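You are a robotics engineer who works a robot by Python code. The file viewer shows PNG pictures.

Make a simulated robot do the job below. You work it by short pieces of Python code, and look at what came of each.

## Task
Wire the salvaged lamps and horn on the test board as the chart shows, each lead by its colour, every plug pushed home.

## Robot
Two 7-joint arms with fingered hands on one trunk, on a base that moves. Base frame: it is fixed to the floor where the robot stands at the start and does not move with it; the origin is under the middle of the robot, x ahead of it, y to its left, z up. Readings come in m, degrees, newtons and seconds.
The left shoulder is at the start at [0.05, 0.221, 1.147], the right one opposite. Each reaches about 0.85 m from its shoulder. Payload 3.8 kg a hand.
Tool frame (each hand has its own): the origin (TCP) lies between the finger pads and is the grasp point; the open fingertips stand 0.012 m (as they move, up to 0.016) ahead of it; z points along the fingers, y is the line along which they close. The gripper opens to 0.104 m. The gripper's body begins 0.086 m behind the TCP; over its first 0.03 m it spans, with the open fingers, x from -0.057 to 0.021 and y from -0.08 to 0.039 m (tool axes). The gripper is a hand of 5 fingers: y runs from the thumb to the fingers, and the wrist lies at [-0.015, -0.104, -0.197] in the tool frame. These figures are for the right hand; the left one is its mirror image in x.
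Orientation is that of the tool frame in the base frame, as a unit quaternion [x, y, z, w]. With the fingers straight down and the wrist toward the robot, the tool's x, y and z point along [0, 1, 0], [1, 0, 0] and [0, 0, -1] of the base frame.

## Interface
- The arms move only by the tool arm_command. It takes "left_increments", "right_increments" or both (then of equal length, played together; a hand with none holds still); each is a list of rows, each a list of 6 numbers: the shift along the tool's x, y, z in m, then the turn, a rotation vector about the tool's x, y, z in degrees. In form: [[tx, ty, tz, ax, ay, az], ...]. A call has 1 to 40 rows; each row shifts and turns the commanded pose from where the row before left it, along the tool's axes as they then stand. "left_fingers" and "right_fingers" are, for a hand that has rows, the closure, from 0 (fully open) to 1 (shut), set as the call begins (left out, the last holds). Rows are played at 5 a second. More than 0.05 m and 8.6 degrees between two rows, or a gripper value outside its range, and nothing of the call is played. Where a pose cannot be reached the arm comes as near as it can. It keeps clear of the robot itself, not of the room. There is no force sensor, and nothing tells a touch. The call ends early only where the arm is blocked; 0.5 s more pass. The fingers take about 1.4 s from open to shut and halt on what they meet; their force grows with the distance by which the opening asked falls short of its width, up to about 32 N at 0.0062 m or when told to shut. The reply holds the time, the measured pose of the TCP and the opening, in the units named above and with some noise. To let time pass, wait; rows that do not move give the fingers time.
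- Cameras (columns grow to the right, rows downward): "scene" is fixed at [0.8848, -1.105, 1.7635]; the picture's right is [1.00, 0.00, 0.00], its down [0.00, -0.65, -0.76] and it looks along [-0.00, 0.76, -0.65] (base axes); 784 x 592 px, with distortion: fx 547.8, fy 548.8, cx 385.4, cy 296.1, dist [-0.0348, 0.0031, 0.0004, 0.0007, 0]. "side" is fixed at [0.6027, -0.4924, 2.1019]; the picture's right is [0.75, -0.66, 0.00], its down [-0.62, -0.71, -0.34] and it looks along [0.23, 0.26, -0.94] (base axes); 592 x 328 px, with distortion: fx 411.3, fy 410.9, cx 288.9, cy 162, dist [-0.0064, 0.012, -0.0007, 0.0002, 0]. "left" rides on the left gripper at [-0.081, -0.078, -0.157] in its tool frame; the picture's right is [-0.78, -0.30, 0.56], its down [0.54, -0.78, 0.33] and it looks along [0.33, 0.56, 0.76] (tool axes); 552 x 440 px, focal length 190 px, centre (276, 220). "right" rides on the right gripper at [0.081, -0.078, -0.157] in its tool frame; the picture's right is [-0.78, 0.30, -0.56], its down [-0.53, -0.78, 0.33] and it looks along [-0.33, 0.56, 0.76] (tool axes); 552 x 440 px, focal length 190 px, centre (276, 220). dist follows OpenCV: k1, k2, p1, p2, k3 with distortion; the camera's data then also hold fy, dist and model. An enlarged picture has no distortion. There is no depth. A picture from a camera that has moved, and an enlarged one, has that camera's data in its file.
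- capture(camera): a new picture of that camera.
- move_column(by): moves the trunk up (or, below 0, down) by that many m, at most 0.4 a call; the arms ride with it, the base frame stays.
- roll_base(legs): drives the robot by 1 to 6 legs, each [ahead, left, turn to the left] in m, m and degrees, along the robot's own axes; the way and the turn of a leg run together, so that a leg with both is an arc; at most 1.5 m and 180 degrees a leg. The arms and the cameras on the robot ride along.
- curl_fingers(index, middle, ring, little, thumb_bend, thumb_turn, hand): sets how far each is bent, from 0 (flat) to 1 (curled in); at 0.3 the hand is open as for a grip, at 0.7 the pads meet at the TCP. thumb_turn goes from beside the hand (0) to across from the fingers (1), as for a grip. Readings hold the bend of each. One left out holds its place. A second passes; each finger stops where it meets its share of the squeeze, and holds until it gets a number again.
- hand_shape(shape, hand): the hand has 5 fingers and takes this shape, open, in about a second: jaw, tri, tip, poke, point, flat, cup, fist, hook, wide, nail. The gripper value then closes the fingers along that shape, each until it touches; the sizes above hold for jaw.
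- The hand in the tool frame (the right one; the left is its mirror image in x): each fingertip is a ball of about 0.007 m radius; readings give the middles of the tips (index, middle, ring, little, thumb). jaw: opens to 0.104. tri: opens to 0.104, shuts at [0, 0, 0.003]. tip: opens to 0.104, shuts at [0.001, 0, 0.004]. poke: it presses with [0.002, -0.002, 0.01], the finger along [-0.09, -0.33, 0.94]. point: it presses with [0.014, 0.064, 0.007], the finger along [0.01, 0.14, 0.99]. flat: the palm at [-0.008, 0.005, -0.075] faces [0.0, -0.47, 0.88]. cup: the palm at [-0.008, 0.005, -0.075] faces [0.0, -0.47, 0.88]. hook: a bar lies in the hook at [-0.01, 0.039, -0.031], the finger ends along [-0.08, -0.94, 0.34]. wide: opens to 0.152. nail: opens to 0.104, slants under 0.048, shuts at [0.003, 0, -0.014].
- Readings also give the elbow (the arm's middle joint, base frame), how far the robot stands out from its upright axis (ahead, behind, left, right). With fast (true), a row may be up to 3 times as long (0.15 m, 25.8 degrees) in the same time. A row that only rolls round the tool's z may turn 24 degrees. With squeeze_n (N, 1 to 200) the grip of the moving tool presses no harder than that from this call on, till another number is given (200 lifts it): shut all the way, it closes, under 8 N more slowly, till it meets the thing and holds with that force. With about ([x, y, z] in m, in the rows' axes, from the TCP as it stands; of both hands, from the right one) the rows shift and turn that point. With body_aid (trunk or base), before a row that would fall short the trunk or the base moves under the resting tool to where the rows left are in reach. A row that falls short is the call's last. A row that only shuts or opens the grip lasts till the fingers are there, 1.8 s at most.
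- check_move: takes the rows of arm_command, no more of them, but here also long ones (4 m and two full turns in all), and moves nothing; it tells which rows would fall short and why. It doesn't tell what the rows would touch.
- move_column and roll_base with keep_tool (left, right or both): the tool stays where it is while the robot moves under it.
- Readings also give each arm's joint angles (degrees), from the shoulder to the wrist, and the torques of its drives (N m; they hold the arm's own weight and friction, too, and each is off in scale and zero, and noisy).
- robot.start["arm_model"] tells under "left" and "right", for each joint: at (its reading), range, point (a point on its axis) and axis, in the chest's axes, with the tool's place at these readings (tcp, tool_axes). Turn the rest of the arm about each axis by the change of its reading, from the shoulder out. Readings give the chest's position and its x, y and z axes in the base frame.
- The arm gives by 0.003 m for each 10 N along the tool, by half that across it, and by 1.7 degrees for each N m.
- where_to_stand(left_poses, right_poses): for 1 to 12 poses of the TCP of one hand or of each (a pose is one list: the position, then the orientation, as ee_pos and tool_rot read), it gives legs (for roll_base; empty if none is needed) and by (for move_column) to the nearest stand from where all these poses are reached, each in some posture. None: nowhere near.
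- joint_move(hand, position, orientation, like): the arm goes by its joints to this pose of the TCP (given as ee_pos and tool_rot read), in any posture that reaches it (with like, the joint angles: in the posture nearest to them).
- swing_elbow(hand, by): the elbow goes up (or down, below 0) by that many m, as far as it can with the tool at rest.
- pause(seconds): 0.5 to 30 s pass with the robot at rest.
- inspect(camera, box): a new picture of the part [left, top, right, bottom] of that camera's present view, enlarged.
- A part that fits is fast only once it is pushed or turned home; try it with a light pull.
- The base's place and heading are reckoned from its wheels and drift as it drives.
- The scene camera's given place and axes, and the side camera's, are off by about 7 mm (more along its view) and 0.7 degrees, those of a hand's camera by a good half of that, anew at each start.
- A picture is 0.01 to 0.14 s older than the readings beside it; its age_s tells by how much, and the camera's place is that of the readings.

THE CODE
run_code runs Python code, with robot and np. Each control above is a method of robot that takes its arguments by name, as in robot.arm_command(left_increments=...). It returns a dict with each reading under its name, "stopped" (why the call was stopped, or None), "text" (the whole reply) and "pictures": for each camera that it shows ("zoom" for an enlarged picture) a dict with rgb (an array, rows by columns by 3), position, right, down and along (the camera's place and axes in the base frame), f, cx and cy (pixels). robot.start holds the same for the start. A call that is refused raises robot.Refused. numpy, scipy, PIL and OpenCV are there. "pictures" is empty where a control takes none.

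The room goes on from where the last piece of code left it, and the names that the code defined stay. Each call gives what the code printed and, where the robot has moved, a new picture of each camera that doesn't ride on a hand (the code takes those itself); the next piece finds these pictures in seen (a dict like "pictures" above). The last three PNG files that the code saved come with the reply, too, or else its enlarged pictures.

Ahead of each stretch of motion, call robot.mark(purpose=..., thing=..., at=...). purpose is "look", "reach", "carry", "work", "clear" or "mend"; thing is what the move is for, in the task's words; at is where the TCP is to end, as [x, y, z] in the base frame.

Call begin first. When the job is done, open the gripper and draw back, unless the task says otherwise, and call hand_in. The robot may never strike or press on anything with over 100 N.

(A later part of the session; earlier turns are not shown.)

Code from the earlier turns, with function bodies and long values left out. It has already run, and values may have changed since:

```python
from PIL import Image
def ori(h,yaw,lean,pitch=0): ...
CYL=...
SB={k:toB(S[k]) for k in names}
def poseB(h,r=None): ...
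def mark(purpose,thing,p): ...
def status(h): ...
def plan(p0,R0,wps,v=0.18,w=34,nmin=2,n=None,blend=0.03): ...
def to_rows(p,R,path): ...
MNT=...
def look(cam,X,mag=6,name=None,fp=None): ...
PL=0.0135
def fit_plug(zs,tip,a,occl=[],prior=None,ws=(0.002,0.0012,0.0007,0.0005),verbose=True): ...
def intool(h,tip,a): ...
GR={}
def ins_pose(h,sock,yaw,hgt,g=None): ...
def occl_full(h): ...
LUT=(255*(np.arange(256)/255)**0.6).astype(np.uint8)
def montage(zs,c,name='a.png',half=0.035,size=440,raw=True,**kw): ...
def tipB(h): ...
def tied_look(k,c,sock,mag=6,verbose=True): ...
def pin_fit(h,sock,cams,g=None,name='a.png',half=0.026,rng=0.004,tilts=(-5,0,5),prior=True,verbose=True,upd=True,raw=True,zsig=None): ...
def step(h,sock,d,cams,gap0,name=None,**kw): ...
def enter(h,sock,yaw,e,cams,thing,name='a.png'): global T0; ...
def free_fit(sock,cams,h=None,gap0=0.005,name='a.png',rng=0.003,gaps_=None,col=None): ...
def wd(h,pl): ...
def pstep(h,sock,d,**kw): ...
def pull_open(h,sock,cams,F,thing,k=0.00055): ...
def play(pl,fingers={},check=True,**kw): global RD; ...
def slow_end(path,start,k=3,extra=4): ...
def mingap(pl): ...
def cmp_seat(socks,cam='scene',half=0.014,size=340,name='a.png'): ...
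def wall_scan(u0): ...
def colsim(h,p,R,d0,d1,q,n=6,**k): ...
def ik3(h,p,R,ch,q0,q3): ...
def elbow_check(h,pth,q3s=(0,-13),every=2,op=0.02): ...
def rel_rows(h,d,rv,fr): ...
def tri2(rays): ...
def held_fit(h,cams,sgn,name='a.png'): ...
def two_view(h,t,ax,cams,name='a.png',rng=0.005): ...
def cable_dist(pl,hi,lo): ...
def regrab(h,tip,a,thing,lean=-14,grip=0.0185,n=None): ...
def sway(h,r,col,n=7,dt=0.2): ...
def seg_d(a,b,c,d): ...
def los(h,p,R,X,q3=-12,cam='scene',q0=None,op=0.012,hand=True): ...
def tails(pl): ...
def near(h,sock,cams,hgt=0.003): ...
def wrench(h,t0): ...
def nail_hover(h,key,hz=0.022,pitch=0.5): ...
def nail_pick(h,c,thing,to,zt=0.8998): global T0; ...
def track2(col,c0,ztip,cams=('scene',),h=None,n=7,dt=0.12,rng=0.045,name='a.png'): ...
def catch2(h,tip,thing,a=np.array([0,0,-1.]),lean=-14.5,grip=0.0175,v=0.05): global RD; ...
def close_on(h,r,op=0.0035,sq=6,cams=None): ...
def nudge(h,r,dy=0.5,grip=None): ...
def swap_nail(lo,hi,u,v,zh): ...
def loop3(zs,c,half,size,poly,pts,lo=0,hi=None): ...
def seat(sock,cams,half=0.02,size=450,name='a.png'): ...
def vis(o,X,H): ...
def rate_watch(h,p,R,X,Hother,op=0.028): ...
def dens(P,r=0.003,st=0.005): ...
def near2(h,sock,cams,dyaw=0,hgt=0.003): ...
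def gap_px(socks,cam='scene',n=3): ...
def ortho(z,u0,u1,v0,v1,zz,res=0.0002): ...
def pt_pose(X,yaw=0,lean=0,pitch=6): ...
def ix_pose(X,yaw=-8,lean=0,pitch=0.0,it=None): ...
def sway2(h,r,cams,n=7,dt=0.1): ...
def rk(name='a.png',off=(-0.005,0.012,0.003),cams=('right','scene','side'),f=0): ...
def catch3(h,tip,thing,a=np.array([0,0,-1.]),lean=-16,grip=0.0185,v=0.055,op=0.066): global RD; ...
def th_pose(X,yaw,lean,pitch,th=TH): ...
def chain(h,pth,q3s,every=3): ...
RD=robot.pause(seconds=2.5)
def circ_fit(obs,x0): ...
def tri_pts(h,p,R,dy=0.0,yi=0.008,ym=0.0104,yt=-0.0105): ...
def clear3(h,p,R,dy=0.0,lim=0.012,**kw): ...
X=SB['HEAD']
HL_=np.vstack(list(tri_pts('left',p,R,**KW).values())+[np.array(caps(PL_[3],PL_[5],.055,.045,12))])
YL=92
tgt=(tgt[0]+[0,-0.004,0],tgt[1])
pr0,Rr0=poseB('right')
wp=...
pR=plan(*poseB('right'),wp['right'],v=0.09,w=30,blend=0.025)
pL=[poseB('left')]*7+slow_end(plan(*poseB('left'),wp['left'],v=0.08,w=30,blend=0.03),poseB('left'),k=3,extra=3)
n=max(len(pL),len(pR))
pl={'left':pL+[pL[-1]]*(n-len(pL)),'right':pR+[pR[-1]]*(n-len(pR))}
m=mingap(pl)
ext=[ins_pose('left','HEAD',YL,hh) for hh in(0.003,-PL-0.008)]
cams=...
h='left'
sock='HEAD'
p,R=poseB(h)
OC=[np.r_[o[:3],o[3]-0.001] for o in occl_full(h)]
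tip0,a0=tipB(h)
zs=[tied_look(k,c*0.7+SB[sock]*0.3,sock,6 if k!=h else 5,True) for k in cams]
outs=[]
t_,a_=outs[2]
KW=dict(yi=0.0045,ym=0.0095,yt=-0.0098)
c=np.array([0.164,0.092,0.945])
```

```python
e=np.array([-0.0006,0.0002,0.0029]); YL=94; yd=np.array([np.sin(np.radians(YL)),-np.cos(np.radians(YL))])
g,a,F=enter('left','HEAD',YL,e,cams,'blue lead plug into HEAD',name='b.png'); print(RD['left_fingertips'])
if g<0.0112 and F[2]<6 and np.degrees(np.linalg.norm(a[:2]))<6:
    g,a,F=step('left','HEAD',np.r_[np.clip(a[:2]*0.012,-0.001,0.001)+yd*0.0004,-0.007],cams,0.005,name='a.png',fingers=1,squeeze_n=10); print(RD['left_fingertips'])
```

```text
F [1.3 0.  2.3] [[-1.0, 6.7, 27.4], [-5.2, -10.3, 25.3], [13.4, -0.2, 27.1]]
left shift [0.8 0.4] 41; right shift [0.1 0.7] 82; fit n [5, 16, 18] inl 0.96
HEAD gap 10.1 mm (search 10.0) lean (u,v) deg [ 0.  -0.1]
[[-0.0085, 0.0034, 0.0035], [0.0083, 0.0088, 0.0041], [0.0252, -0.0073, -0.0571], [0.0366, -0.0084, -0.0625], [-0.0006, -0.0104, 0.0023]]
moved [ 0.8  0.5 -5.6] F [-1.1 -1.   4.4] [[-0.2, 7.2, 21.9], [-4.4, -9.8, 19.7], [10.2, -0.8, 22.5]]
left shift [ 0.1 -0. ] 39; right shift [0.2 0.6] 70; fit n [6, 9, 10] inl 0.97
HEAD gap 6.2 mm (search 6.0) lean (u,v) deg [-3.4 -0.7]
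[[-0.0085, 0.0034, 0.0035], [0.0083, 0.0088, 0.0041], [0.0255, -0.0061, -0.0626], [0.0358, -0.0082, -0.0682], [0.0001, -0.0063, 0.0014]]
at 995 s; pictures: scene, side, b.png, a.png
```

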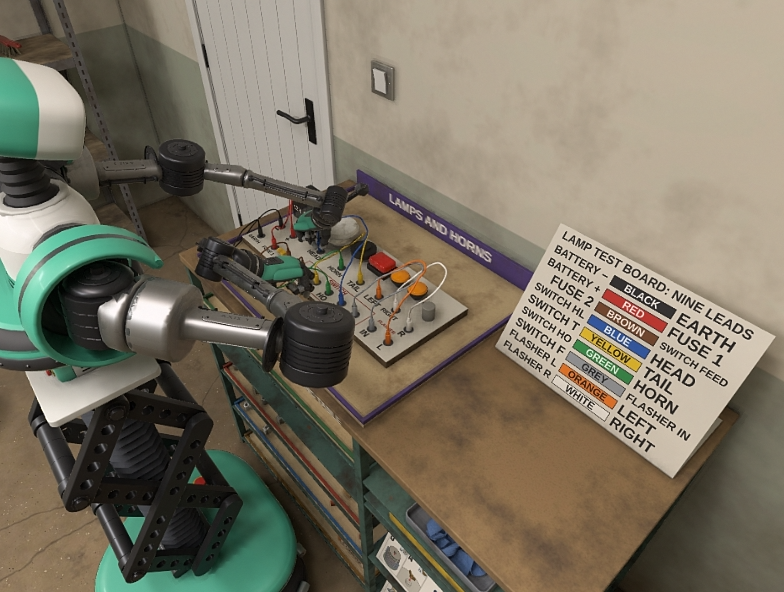

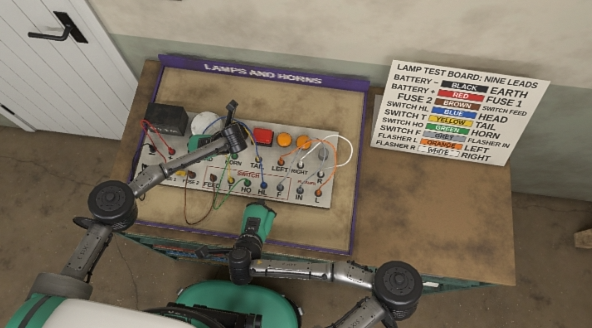

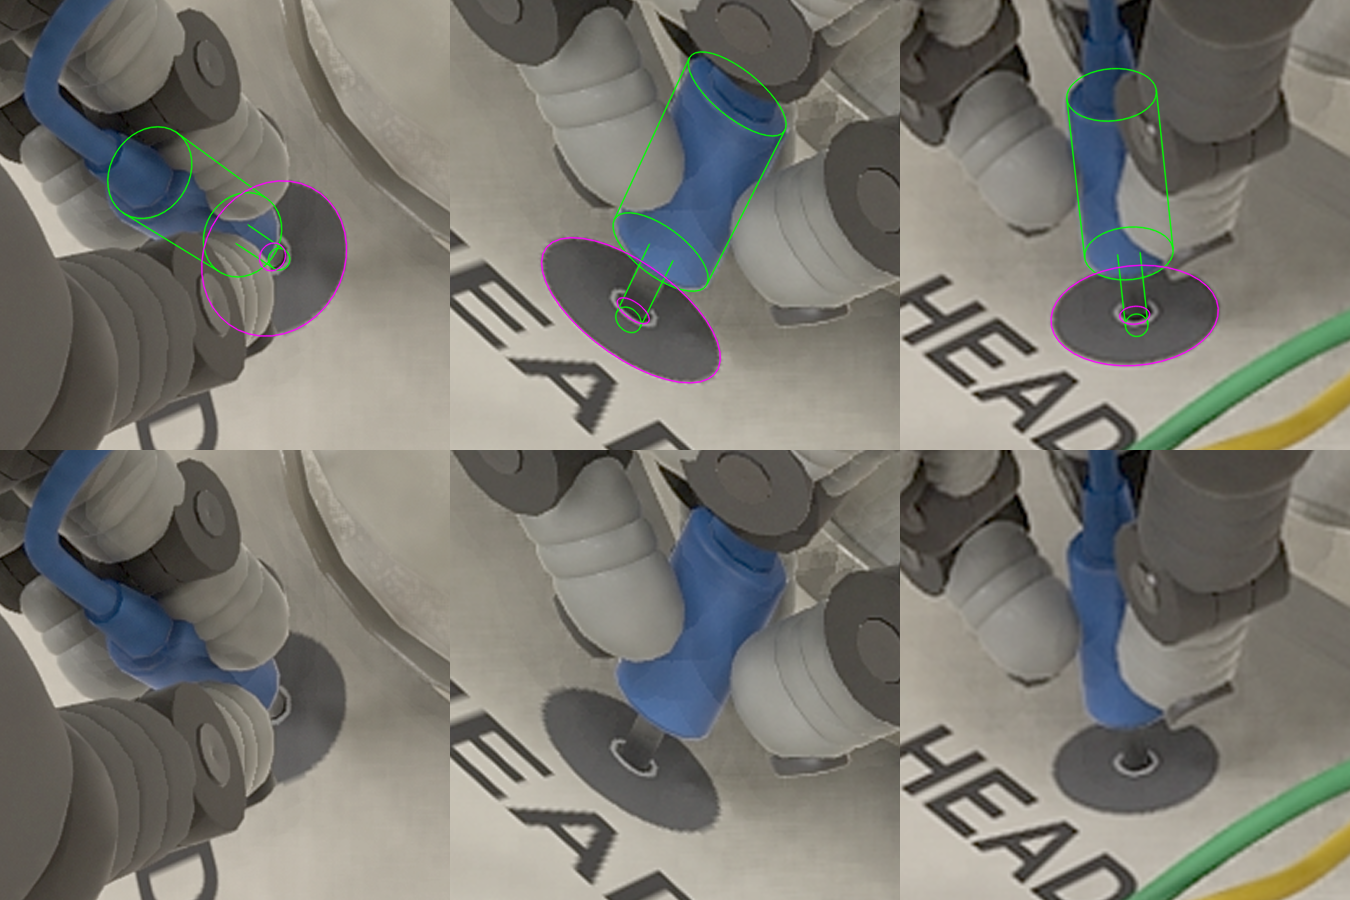

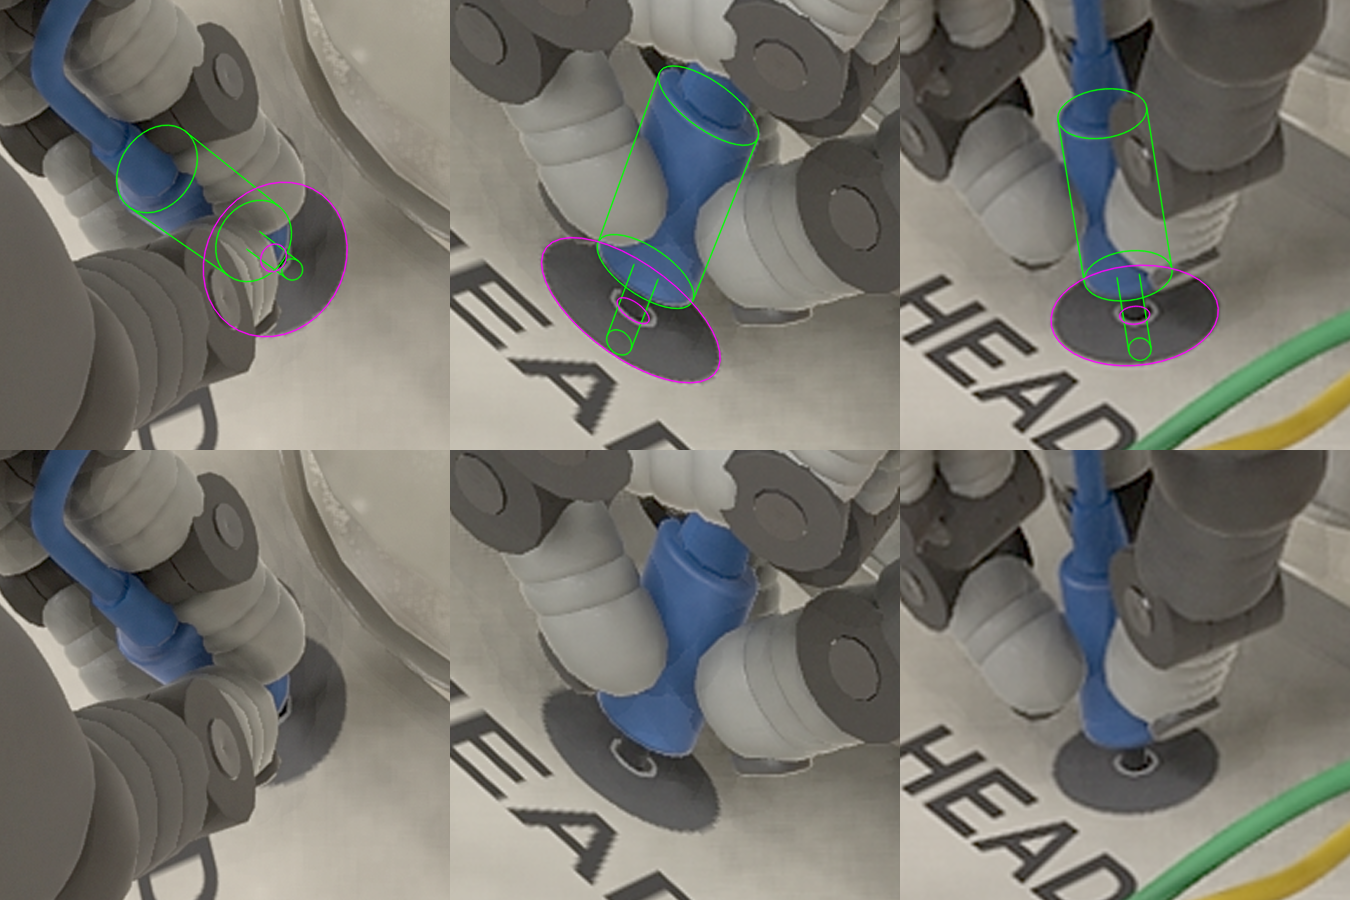

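```python
g,a,F=step('left','HEAD',[0.0018,0.0001,-0.0072],cams,0.001,name='a.png'); print(RD['left_fingertips'])
```

```text
moved [ 3.  -0.1 -3.8] F [-1.3 -3.8 13. ] [[2.8, 7.1, 18.1], [-1.5, -10.1, 17.3], [12.2, -0.0, 18.9]]
left shift [-0.6  0.2] 30; right shift [-1.1  2.8] 61; fit n [2, 3, 6] inl 1.00
HEAD gap 2.4 mm (search 2.0) lean (u,v) deg [-2.6 -1.5]
[[-0.0085, 0.0034, 0.0035], [0.0083, 0.009, 0.0028], [0.0252, -0.0038, -0.0661], [0.0362, -0.0058, -0.0718], [-0.0009, -0.0053, 0.0013]]
at 996 s; pictures: scene, side, a.png
```

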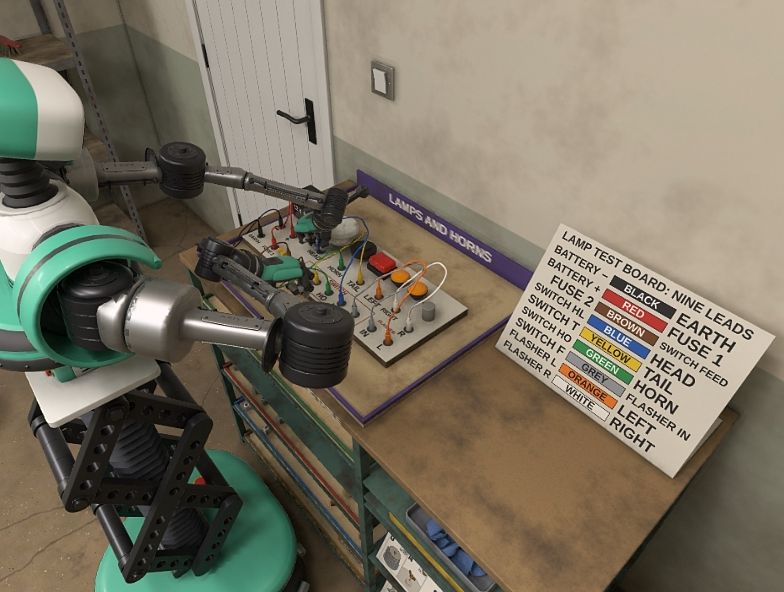

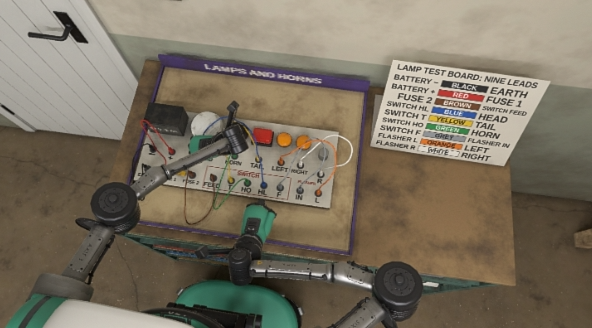

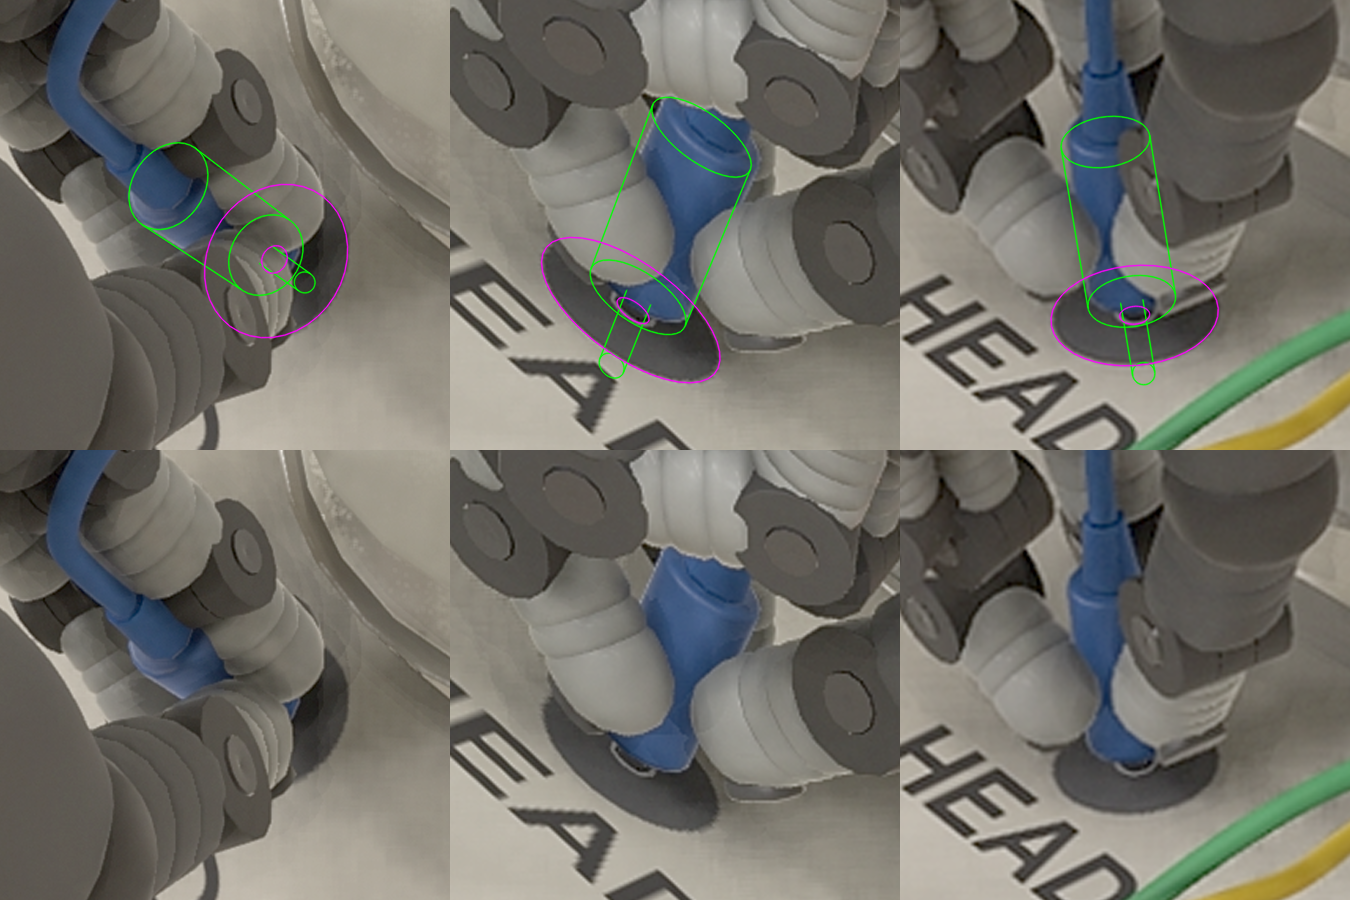

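```python
g,a=free_fit('HEAD',['left','scene'],'left',gap0=0.0042,name=None,gaps_=np.arange(0.003,0.006,0.0005))
X=SB['HEAD']; zs=[look(k,X+[0,0,0.02],6 if k!='left' else 4.5) for k in cams]; zs[1]['shift']=np.array([0.0002,0.0007,0]); 
piv=X-[0,0,0.004]; tipF=piv+a*(PL-0.004-g)
montage(zs,X+[0,0,0.02],name='a.png',half=0.03,size=520,plugs=[(tipF,a)],socks=[X])
c=np.array([0.164,0.095,0.955]); montage([look('left',c,3),look('scene',c,6)],c,name='b.png',half=0.05,size=620,raw=False); status('left')
```

```text
fit n [5, 8] inl 0.91
HEAD gap 4.6 mm (search 5.0) lean (u,v) deg [ 0.2 -0.6]
left p [0.171  0.0783 0.9351] q [79.5, -1.4, -100.5, 43.9, 59.6, -103.0, 143.8] elb [ 0.078 -0.181  1.212] op 0.0021 tips [-0.0085, 0.0034, 0.0035] [-0.0009, -0.0053, 0.0013] stop None
at 996 s; pictures: a.png, b.png
```

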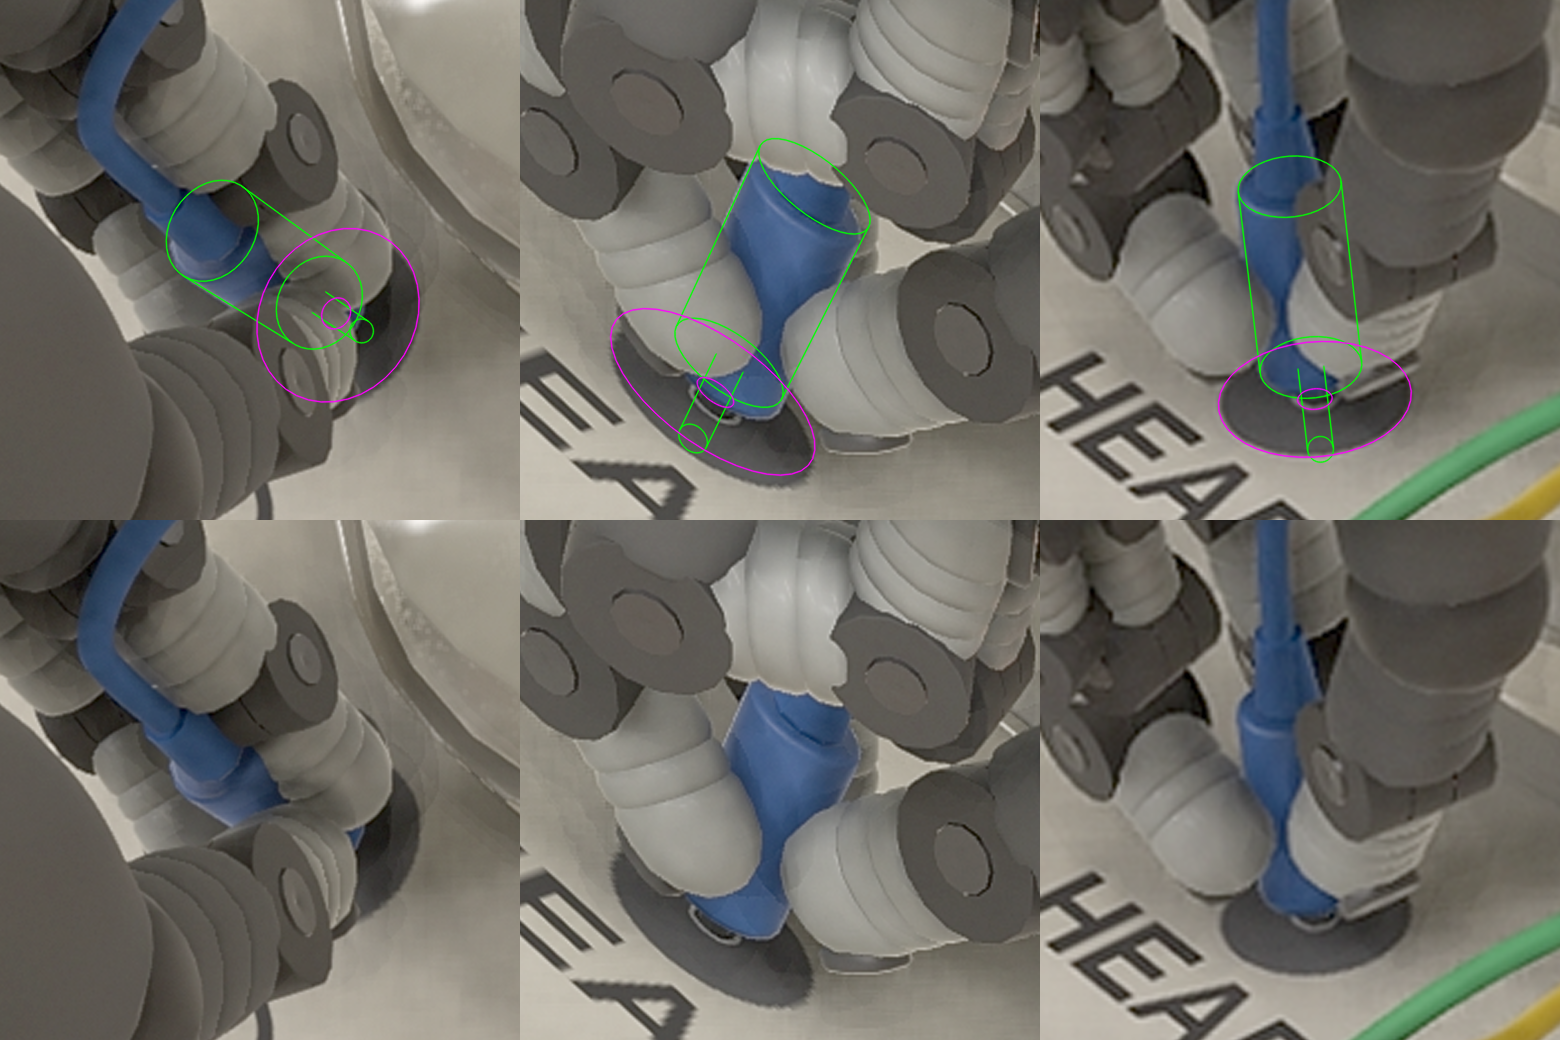

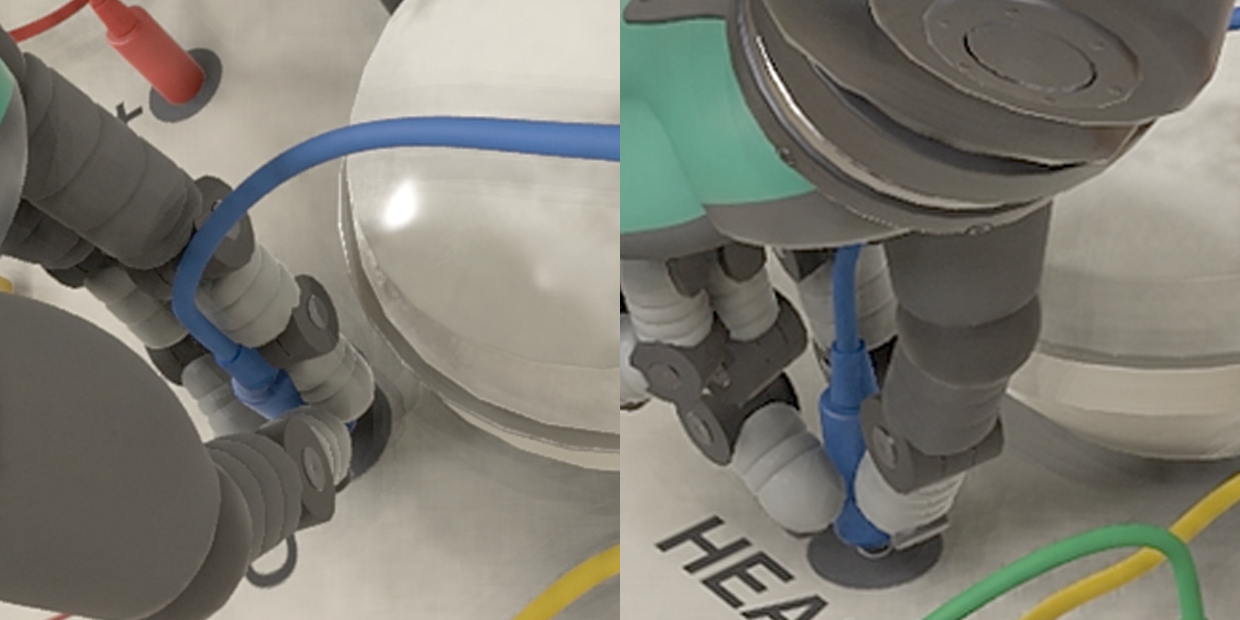

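```python
F=pstep('left','HEAD',[-0.0005,-0.0007,-0.004])
print(gap_px(['HEAD','HL']))
X=SB['HEAD']; zs=[look(k,X+[0,0,0.012],6 if k!='left' else 5) for k in cams]
montage(zs,X+[0,0,0.012],name='a.png',half=0.024,size=480,plugs=[(X-[0,0,PL],np.array([0,0,-1.]))],socks=[X])
```

```text
cmd [-0.5 -0.7 -4. ] moved [ 0.4 -0.3 -4.8] F [ 0.7  1.1 11.4] [[3.3, 6.8, 13.3], [1.5, -11.1, 12.4], [12.6, -0.4, 14.2]] [ 0.0034  0.0064 -0.0053]
{'HEAD': 1.64, 'HL': 0.67}
at 997 s; pictures: scene, side, a.png
```

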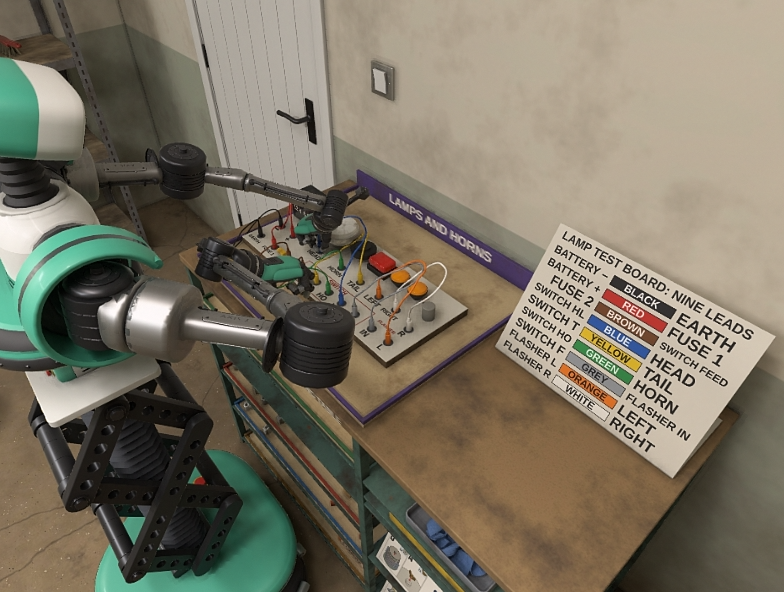

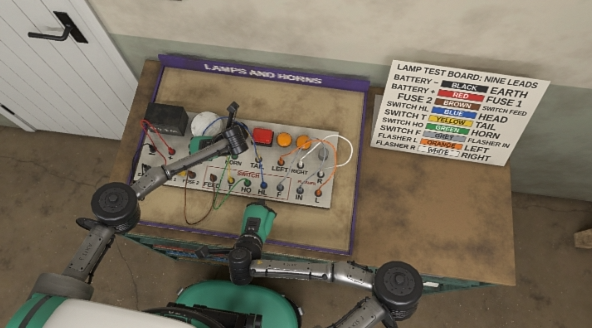

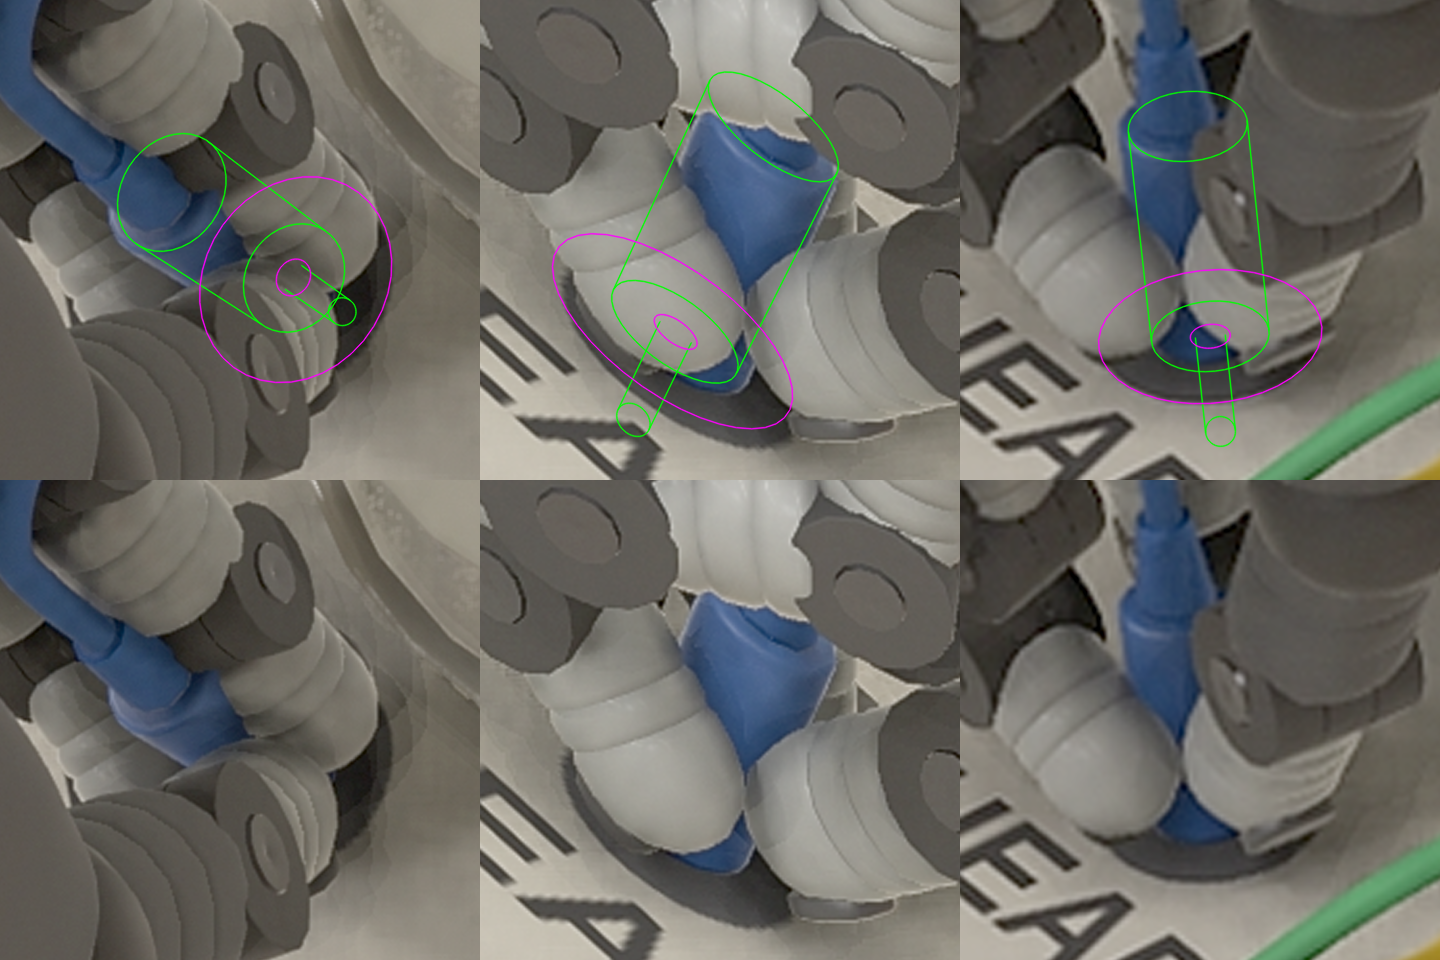

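```python
F=pstep('left','HEAD',[-0.0006,0.0002,-0.0025])
print(gap_px(['HEAD','HL']))
X=SB['HEAD']; zs=[look(k,X+[0,0,0.012],6 if k!='left' else 5) for k in cams]
montage(zs,X+[0,0,0.012],name='a.png',half=0.024,size=480,plugs=[(X-[0,0,PL],np.array([0,0,-1.]))],socks=[X])
```

```text
cmd [-0.6  0.2 -2.5] moved [-1.1 -0.7 -2. ] F [ 1.5  1.3 13.3] [[2.2, 6.1, 11.3], [1.9, -11.5, 10.7], [11.5, -1.0, 12.2]] [ 0.0034  0.005  -0.0053]
{'HEAD': 1.23, 'HL': 0.65}
at 998 s; pictures: scene, side, a.png
```

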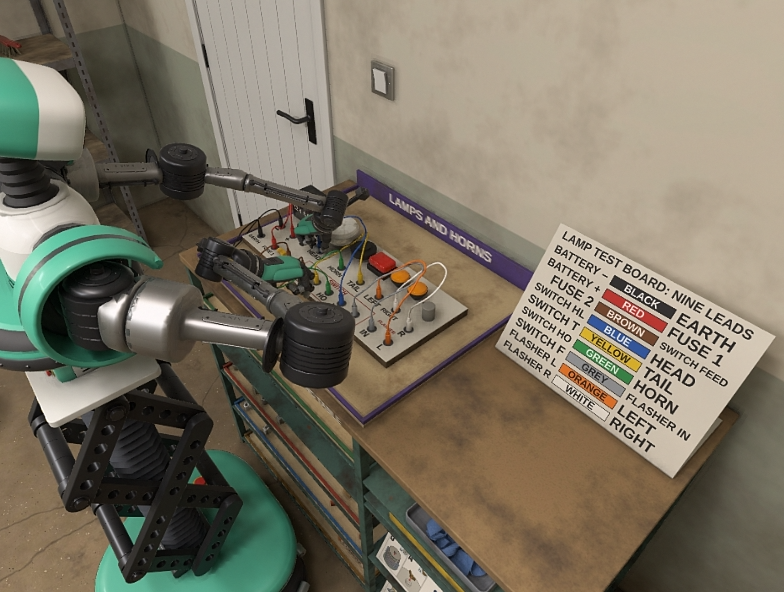

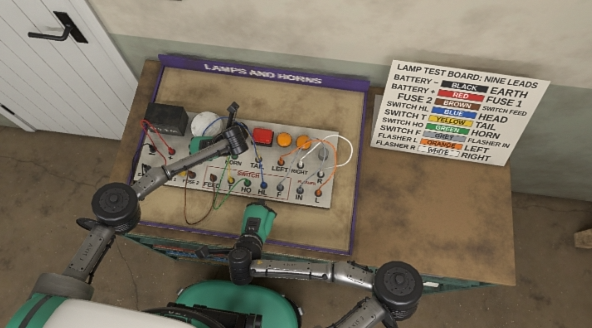

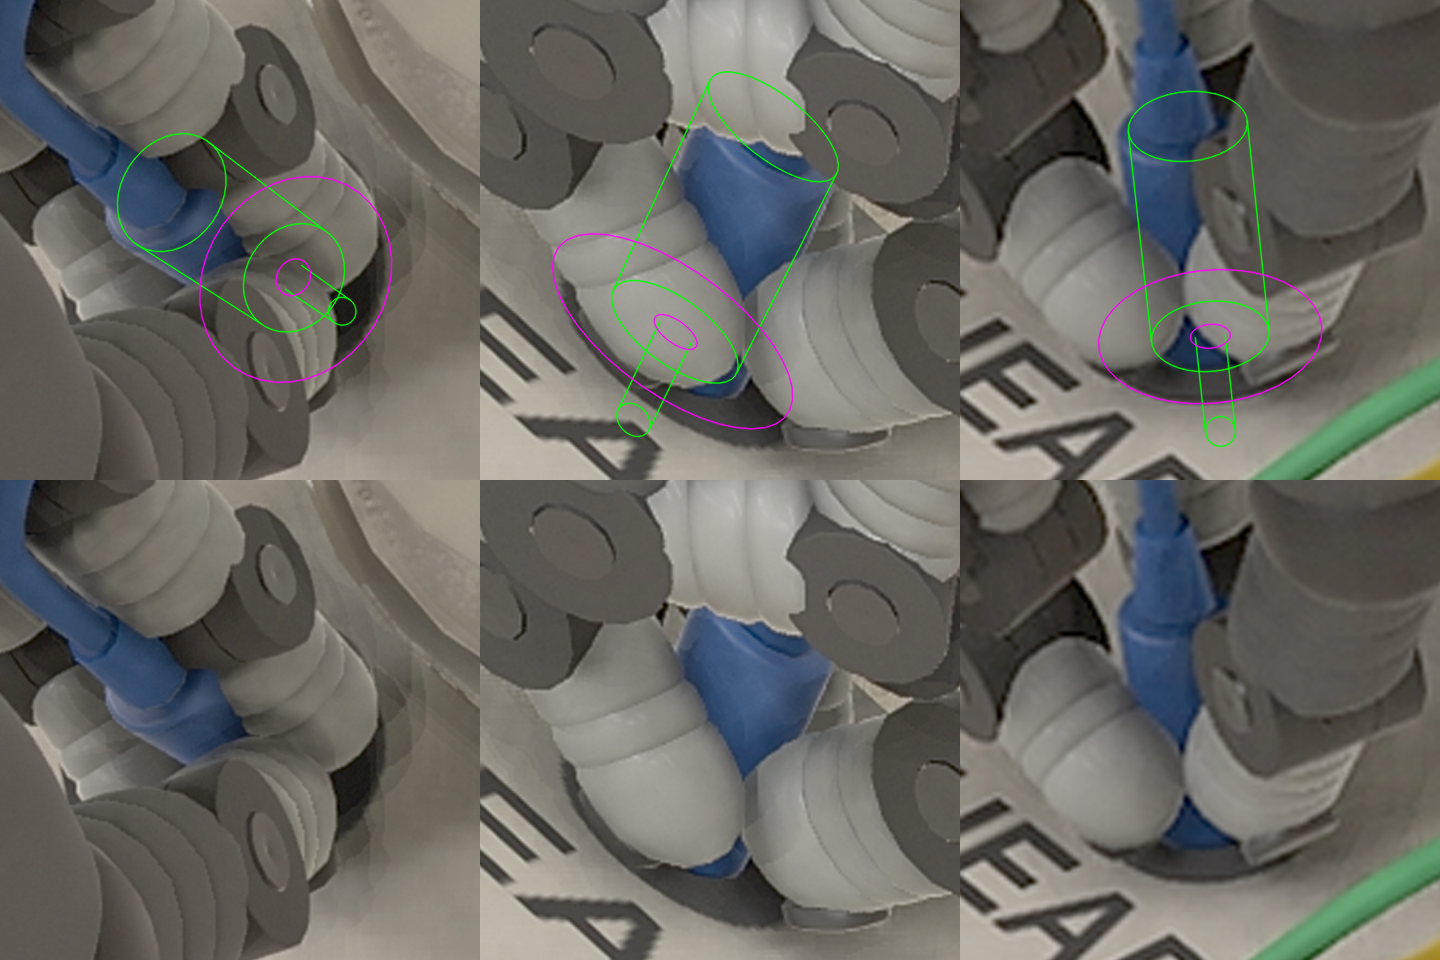

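```python
g,a=pull_open('left','HEAD',cams,F,'blue lead plug in HEAD',k=0.0004)
CYL['plugHEAD']=(SB['HEAD'][0],SB['HEAD'][1],0.006,0.951); print(gap_px(['HEAD','HL']),gap_px(['HEAD','HL'],cam='right')); status('left')
cmp_seat(['HEAD','HL','HORN','F'],name='b.png',size=360)
c=np.array([0.22,0.08,1.0]); zw=[look('side',c,4),look('scene',c,5),look('left',c,1.1)]
montage(zw,c,name='c.png',half=0.14,size=520,raw=False)
```

```text
pull [ 2.6  0.4 -2.9] [[0.7, 6.9, 12.3], [0.4, -10.6, 11.1], [12.1, -0.4, 13.3]]
0.0289
left shift [-0.2 -0.2] 69; right shift [ 0.1 -0.6] 69; fit n [19, 19, 20] inl 0.91
HEAD gap 0.2 mm (search 0.0) lean (u,v) deg [ 0.  -1.3]
{'HEAD': 0.28, 'HL': 0.8} {'HEAD': 0.76, 'HL': 0.2}
left p [0.1698 0.0782 0.9318] q [80.2, -0.9, -102.5, 44.8, 62.0, -102.0, 144.5] elb [ 0.073 -0.186  1.217] op 0.0289 tips [-0.009, 0.0219, 0.004] [-0.0001, -0.0222, 0.0032] stop None
at 1000 s; pictures: scene, side, a.png, b.png, c.png
```

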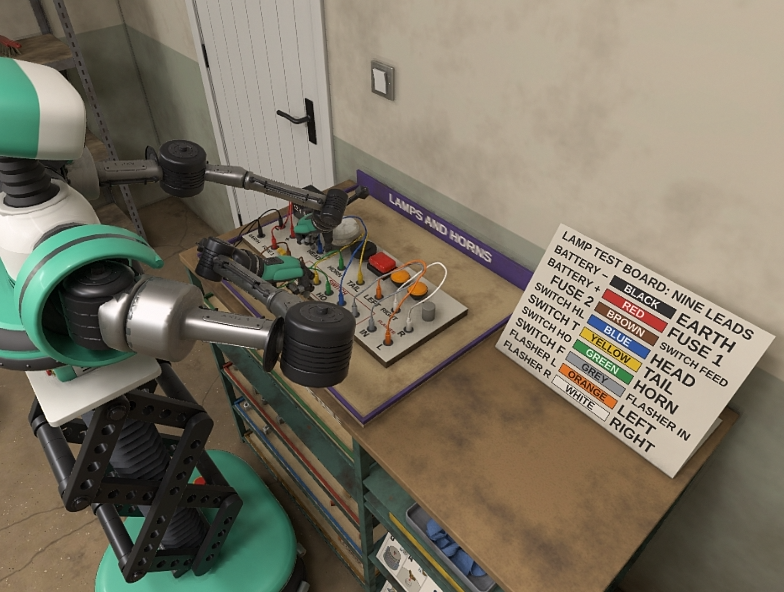

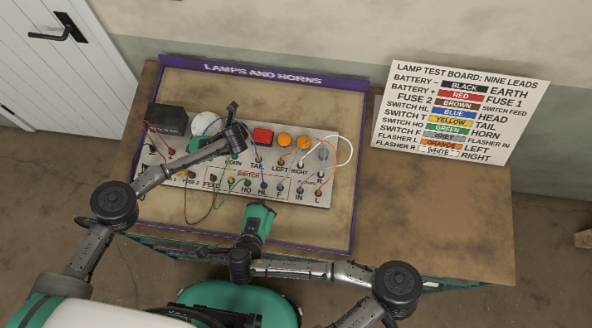

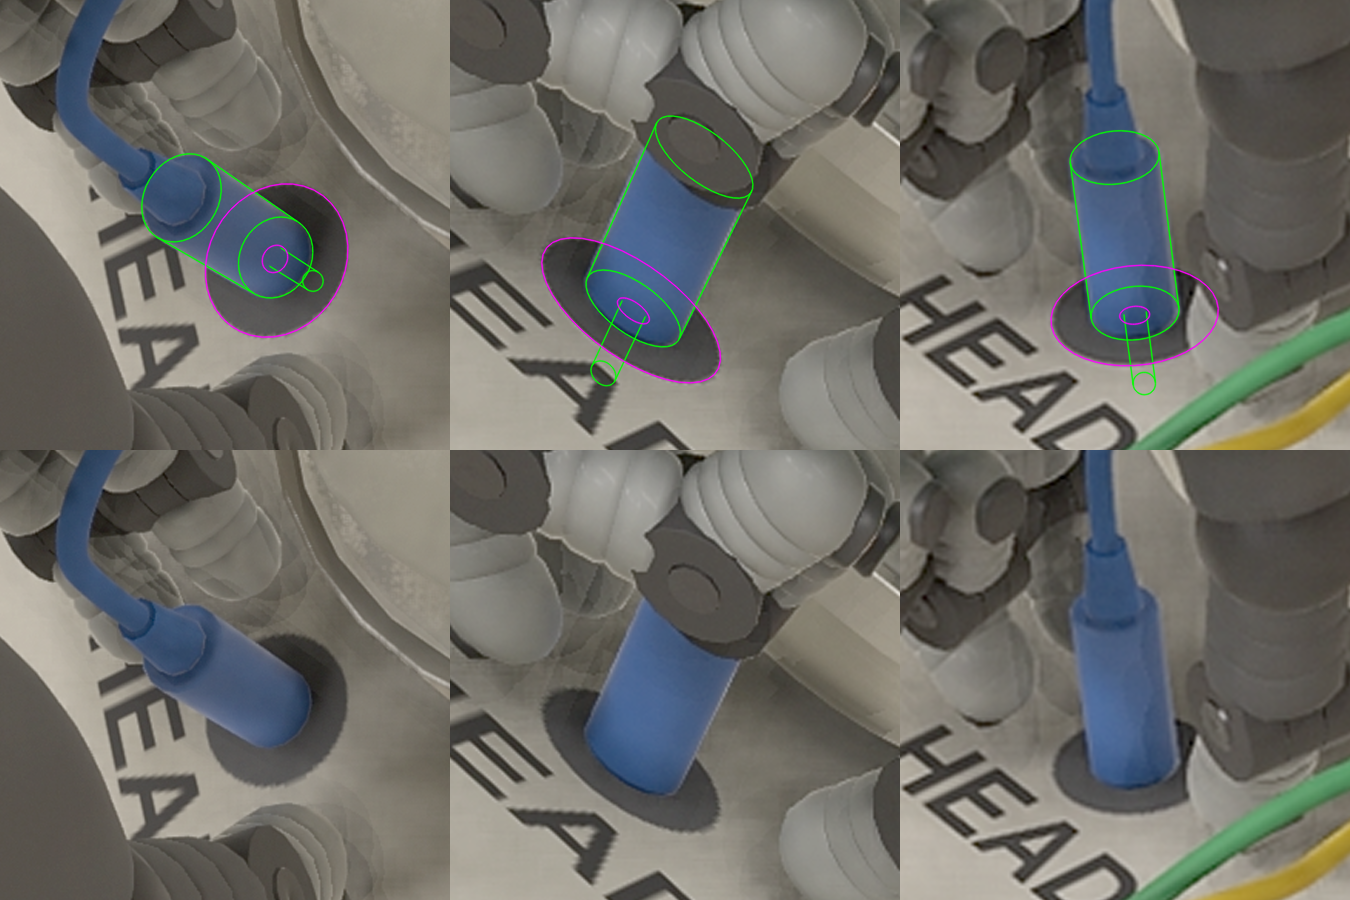

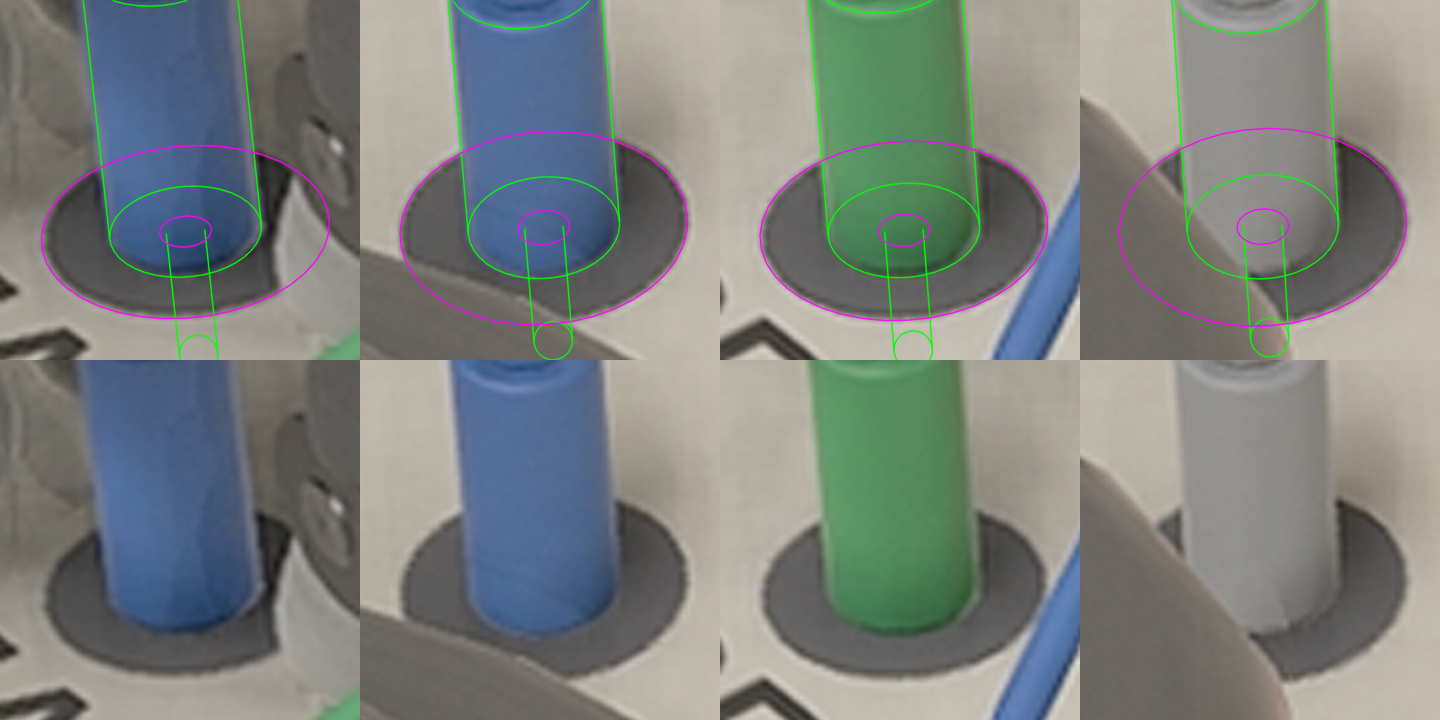

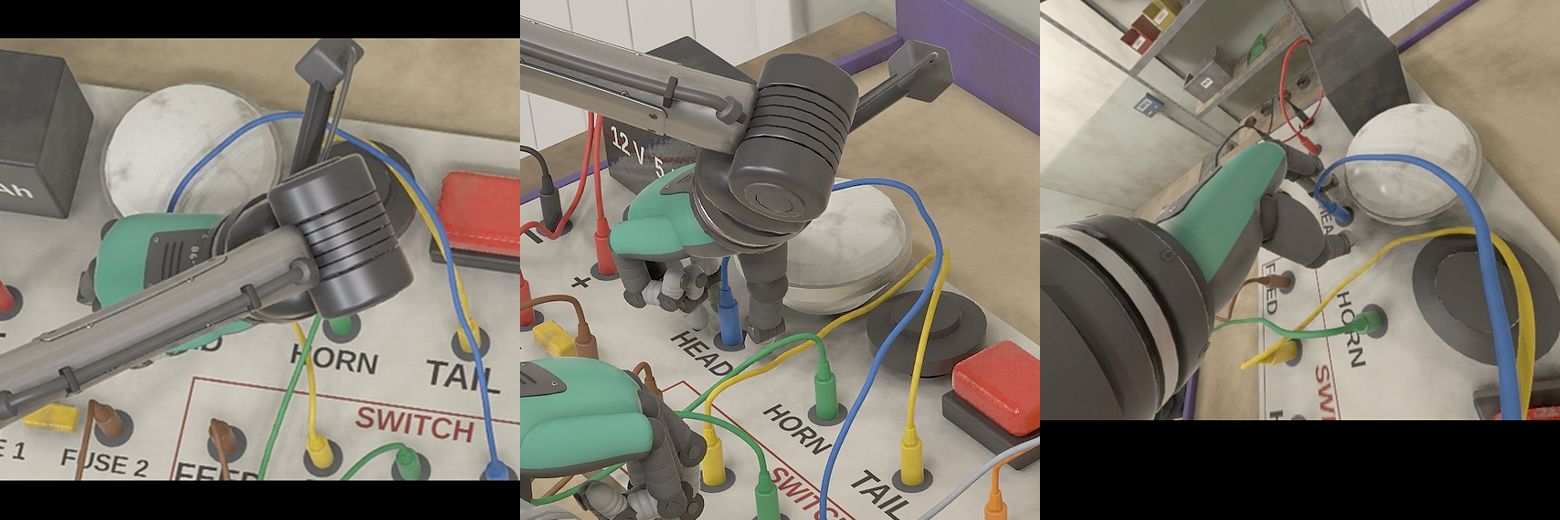

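```python
names=['EARTH','BAT-','BAT+','FUSE1','FUSE2','FEED','T','HO','HL','F','IN','L','R','RIGHT','LEFT','TAIL','HORN','HEAD']
p,R=poseB('right'); o=p+R@MNT['right'][0]; M=R@MNT['right'][1]; Hs=np.vstack([v for k,v in tri_pts('right',p,R,0.01).items() if k!='cam']); Hs=Hs[np.linalg.norm(Hs[:,:3]-o,axis=1)>0.06]
for s in names:
    d=M.T@(SB[s]-o); v=o-SB[s]; print(s,(190*d[:2]/d[2]).round(0),'dist %.2f el %.0f vis %.0f'%(np.linalg.norm(v),np.degrees(np.arcsin(v[2]/np.linalg.norm(v))),vis(o,SB[s],Hs)*1e3))
r1=robot.capture(camera='right'); Image.fromarray(LUT[r1['pictures']['right']['rgb']]).resize((1104,880)).save('a.png')
```

```text
EARTH [-310. -243.] dist 0.43 el 32 vis 53
BAT- [-238. -231.] dist 0.47 el 29 vis 53
BAT+ [-186. -182.] dist 0.43 el 31 vis 53
FUSE1 [-227. -173.] dist 0.39 el 36 vis 53
FUSE2 [-163. -119.] dist 0.35 el 40 vis 53
FEED [-116.  -79.] dist 0.33 el 43 vis 53
T [-83. -51.] dist 0.33 el 44 vis 53
HO [-56. -29.] dist 0.33 el 44 vis 53
HL [-33. -10.] dist 0.34 el 42 vis 33
F [-13.   7.] dist 0.35 el 40 vis 6
IN [ 9. 26.] dist 0.38 el 37 vis -4
L [26. 40.] dist 0.41 el 34 vis -6
R [29. 19.] dist 0.45 el 31 vis 3
RIGHT [12. -4.] dist 0.43 el 32 vis -5
LEFT [ -7. -22.] dist 0.41 el 34 vis 19
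TAIL [-32. -45.] dist 0.39 el 35 vis 49
HORN [-63. -75.] dist 0.39 el 36 vis 53
HEAD [-108. -117.] dist 0.40 el 34 vis 53
at 1000 s; pictures: a.png
```

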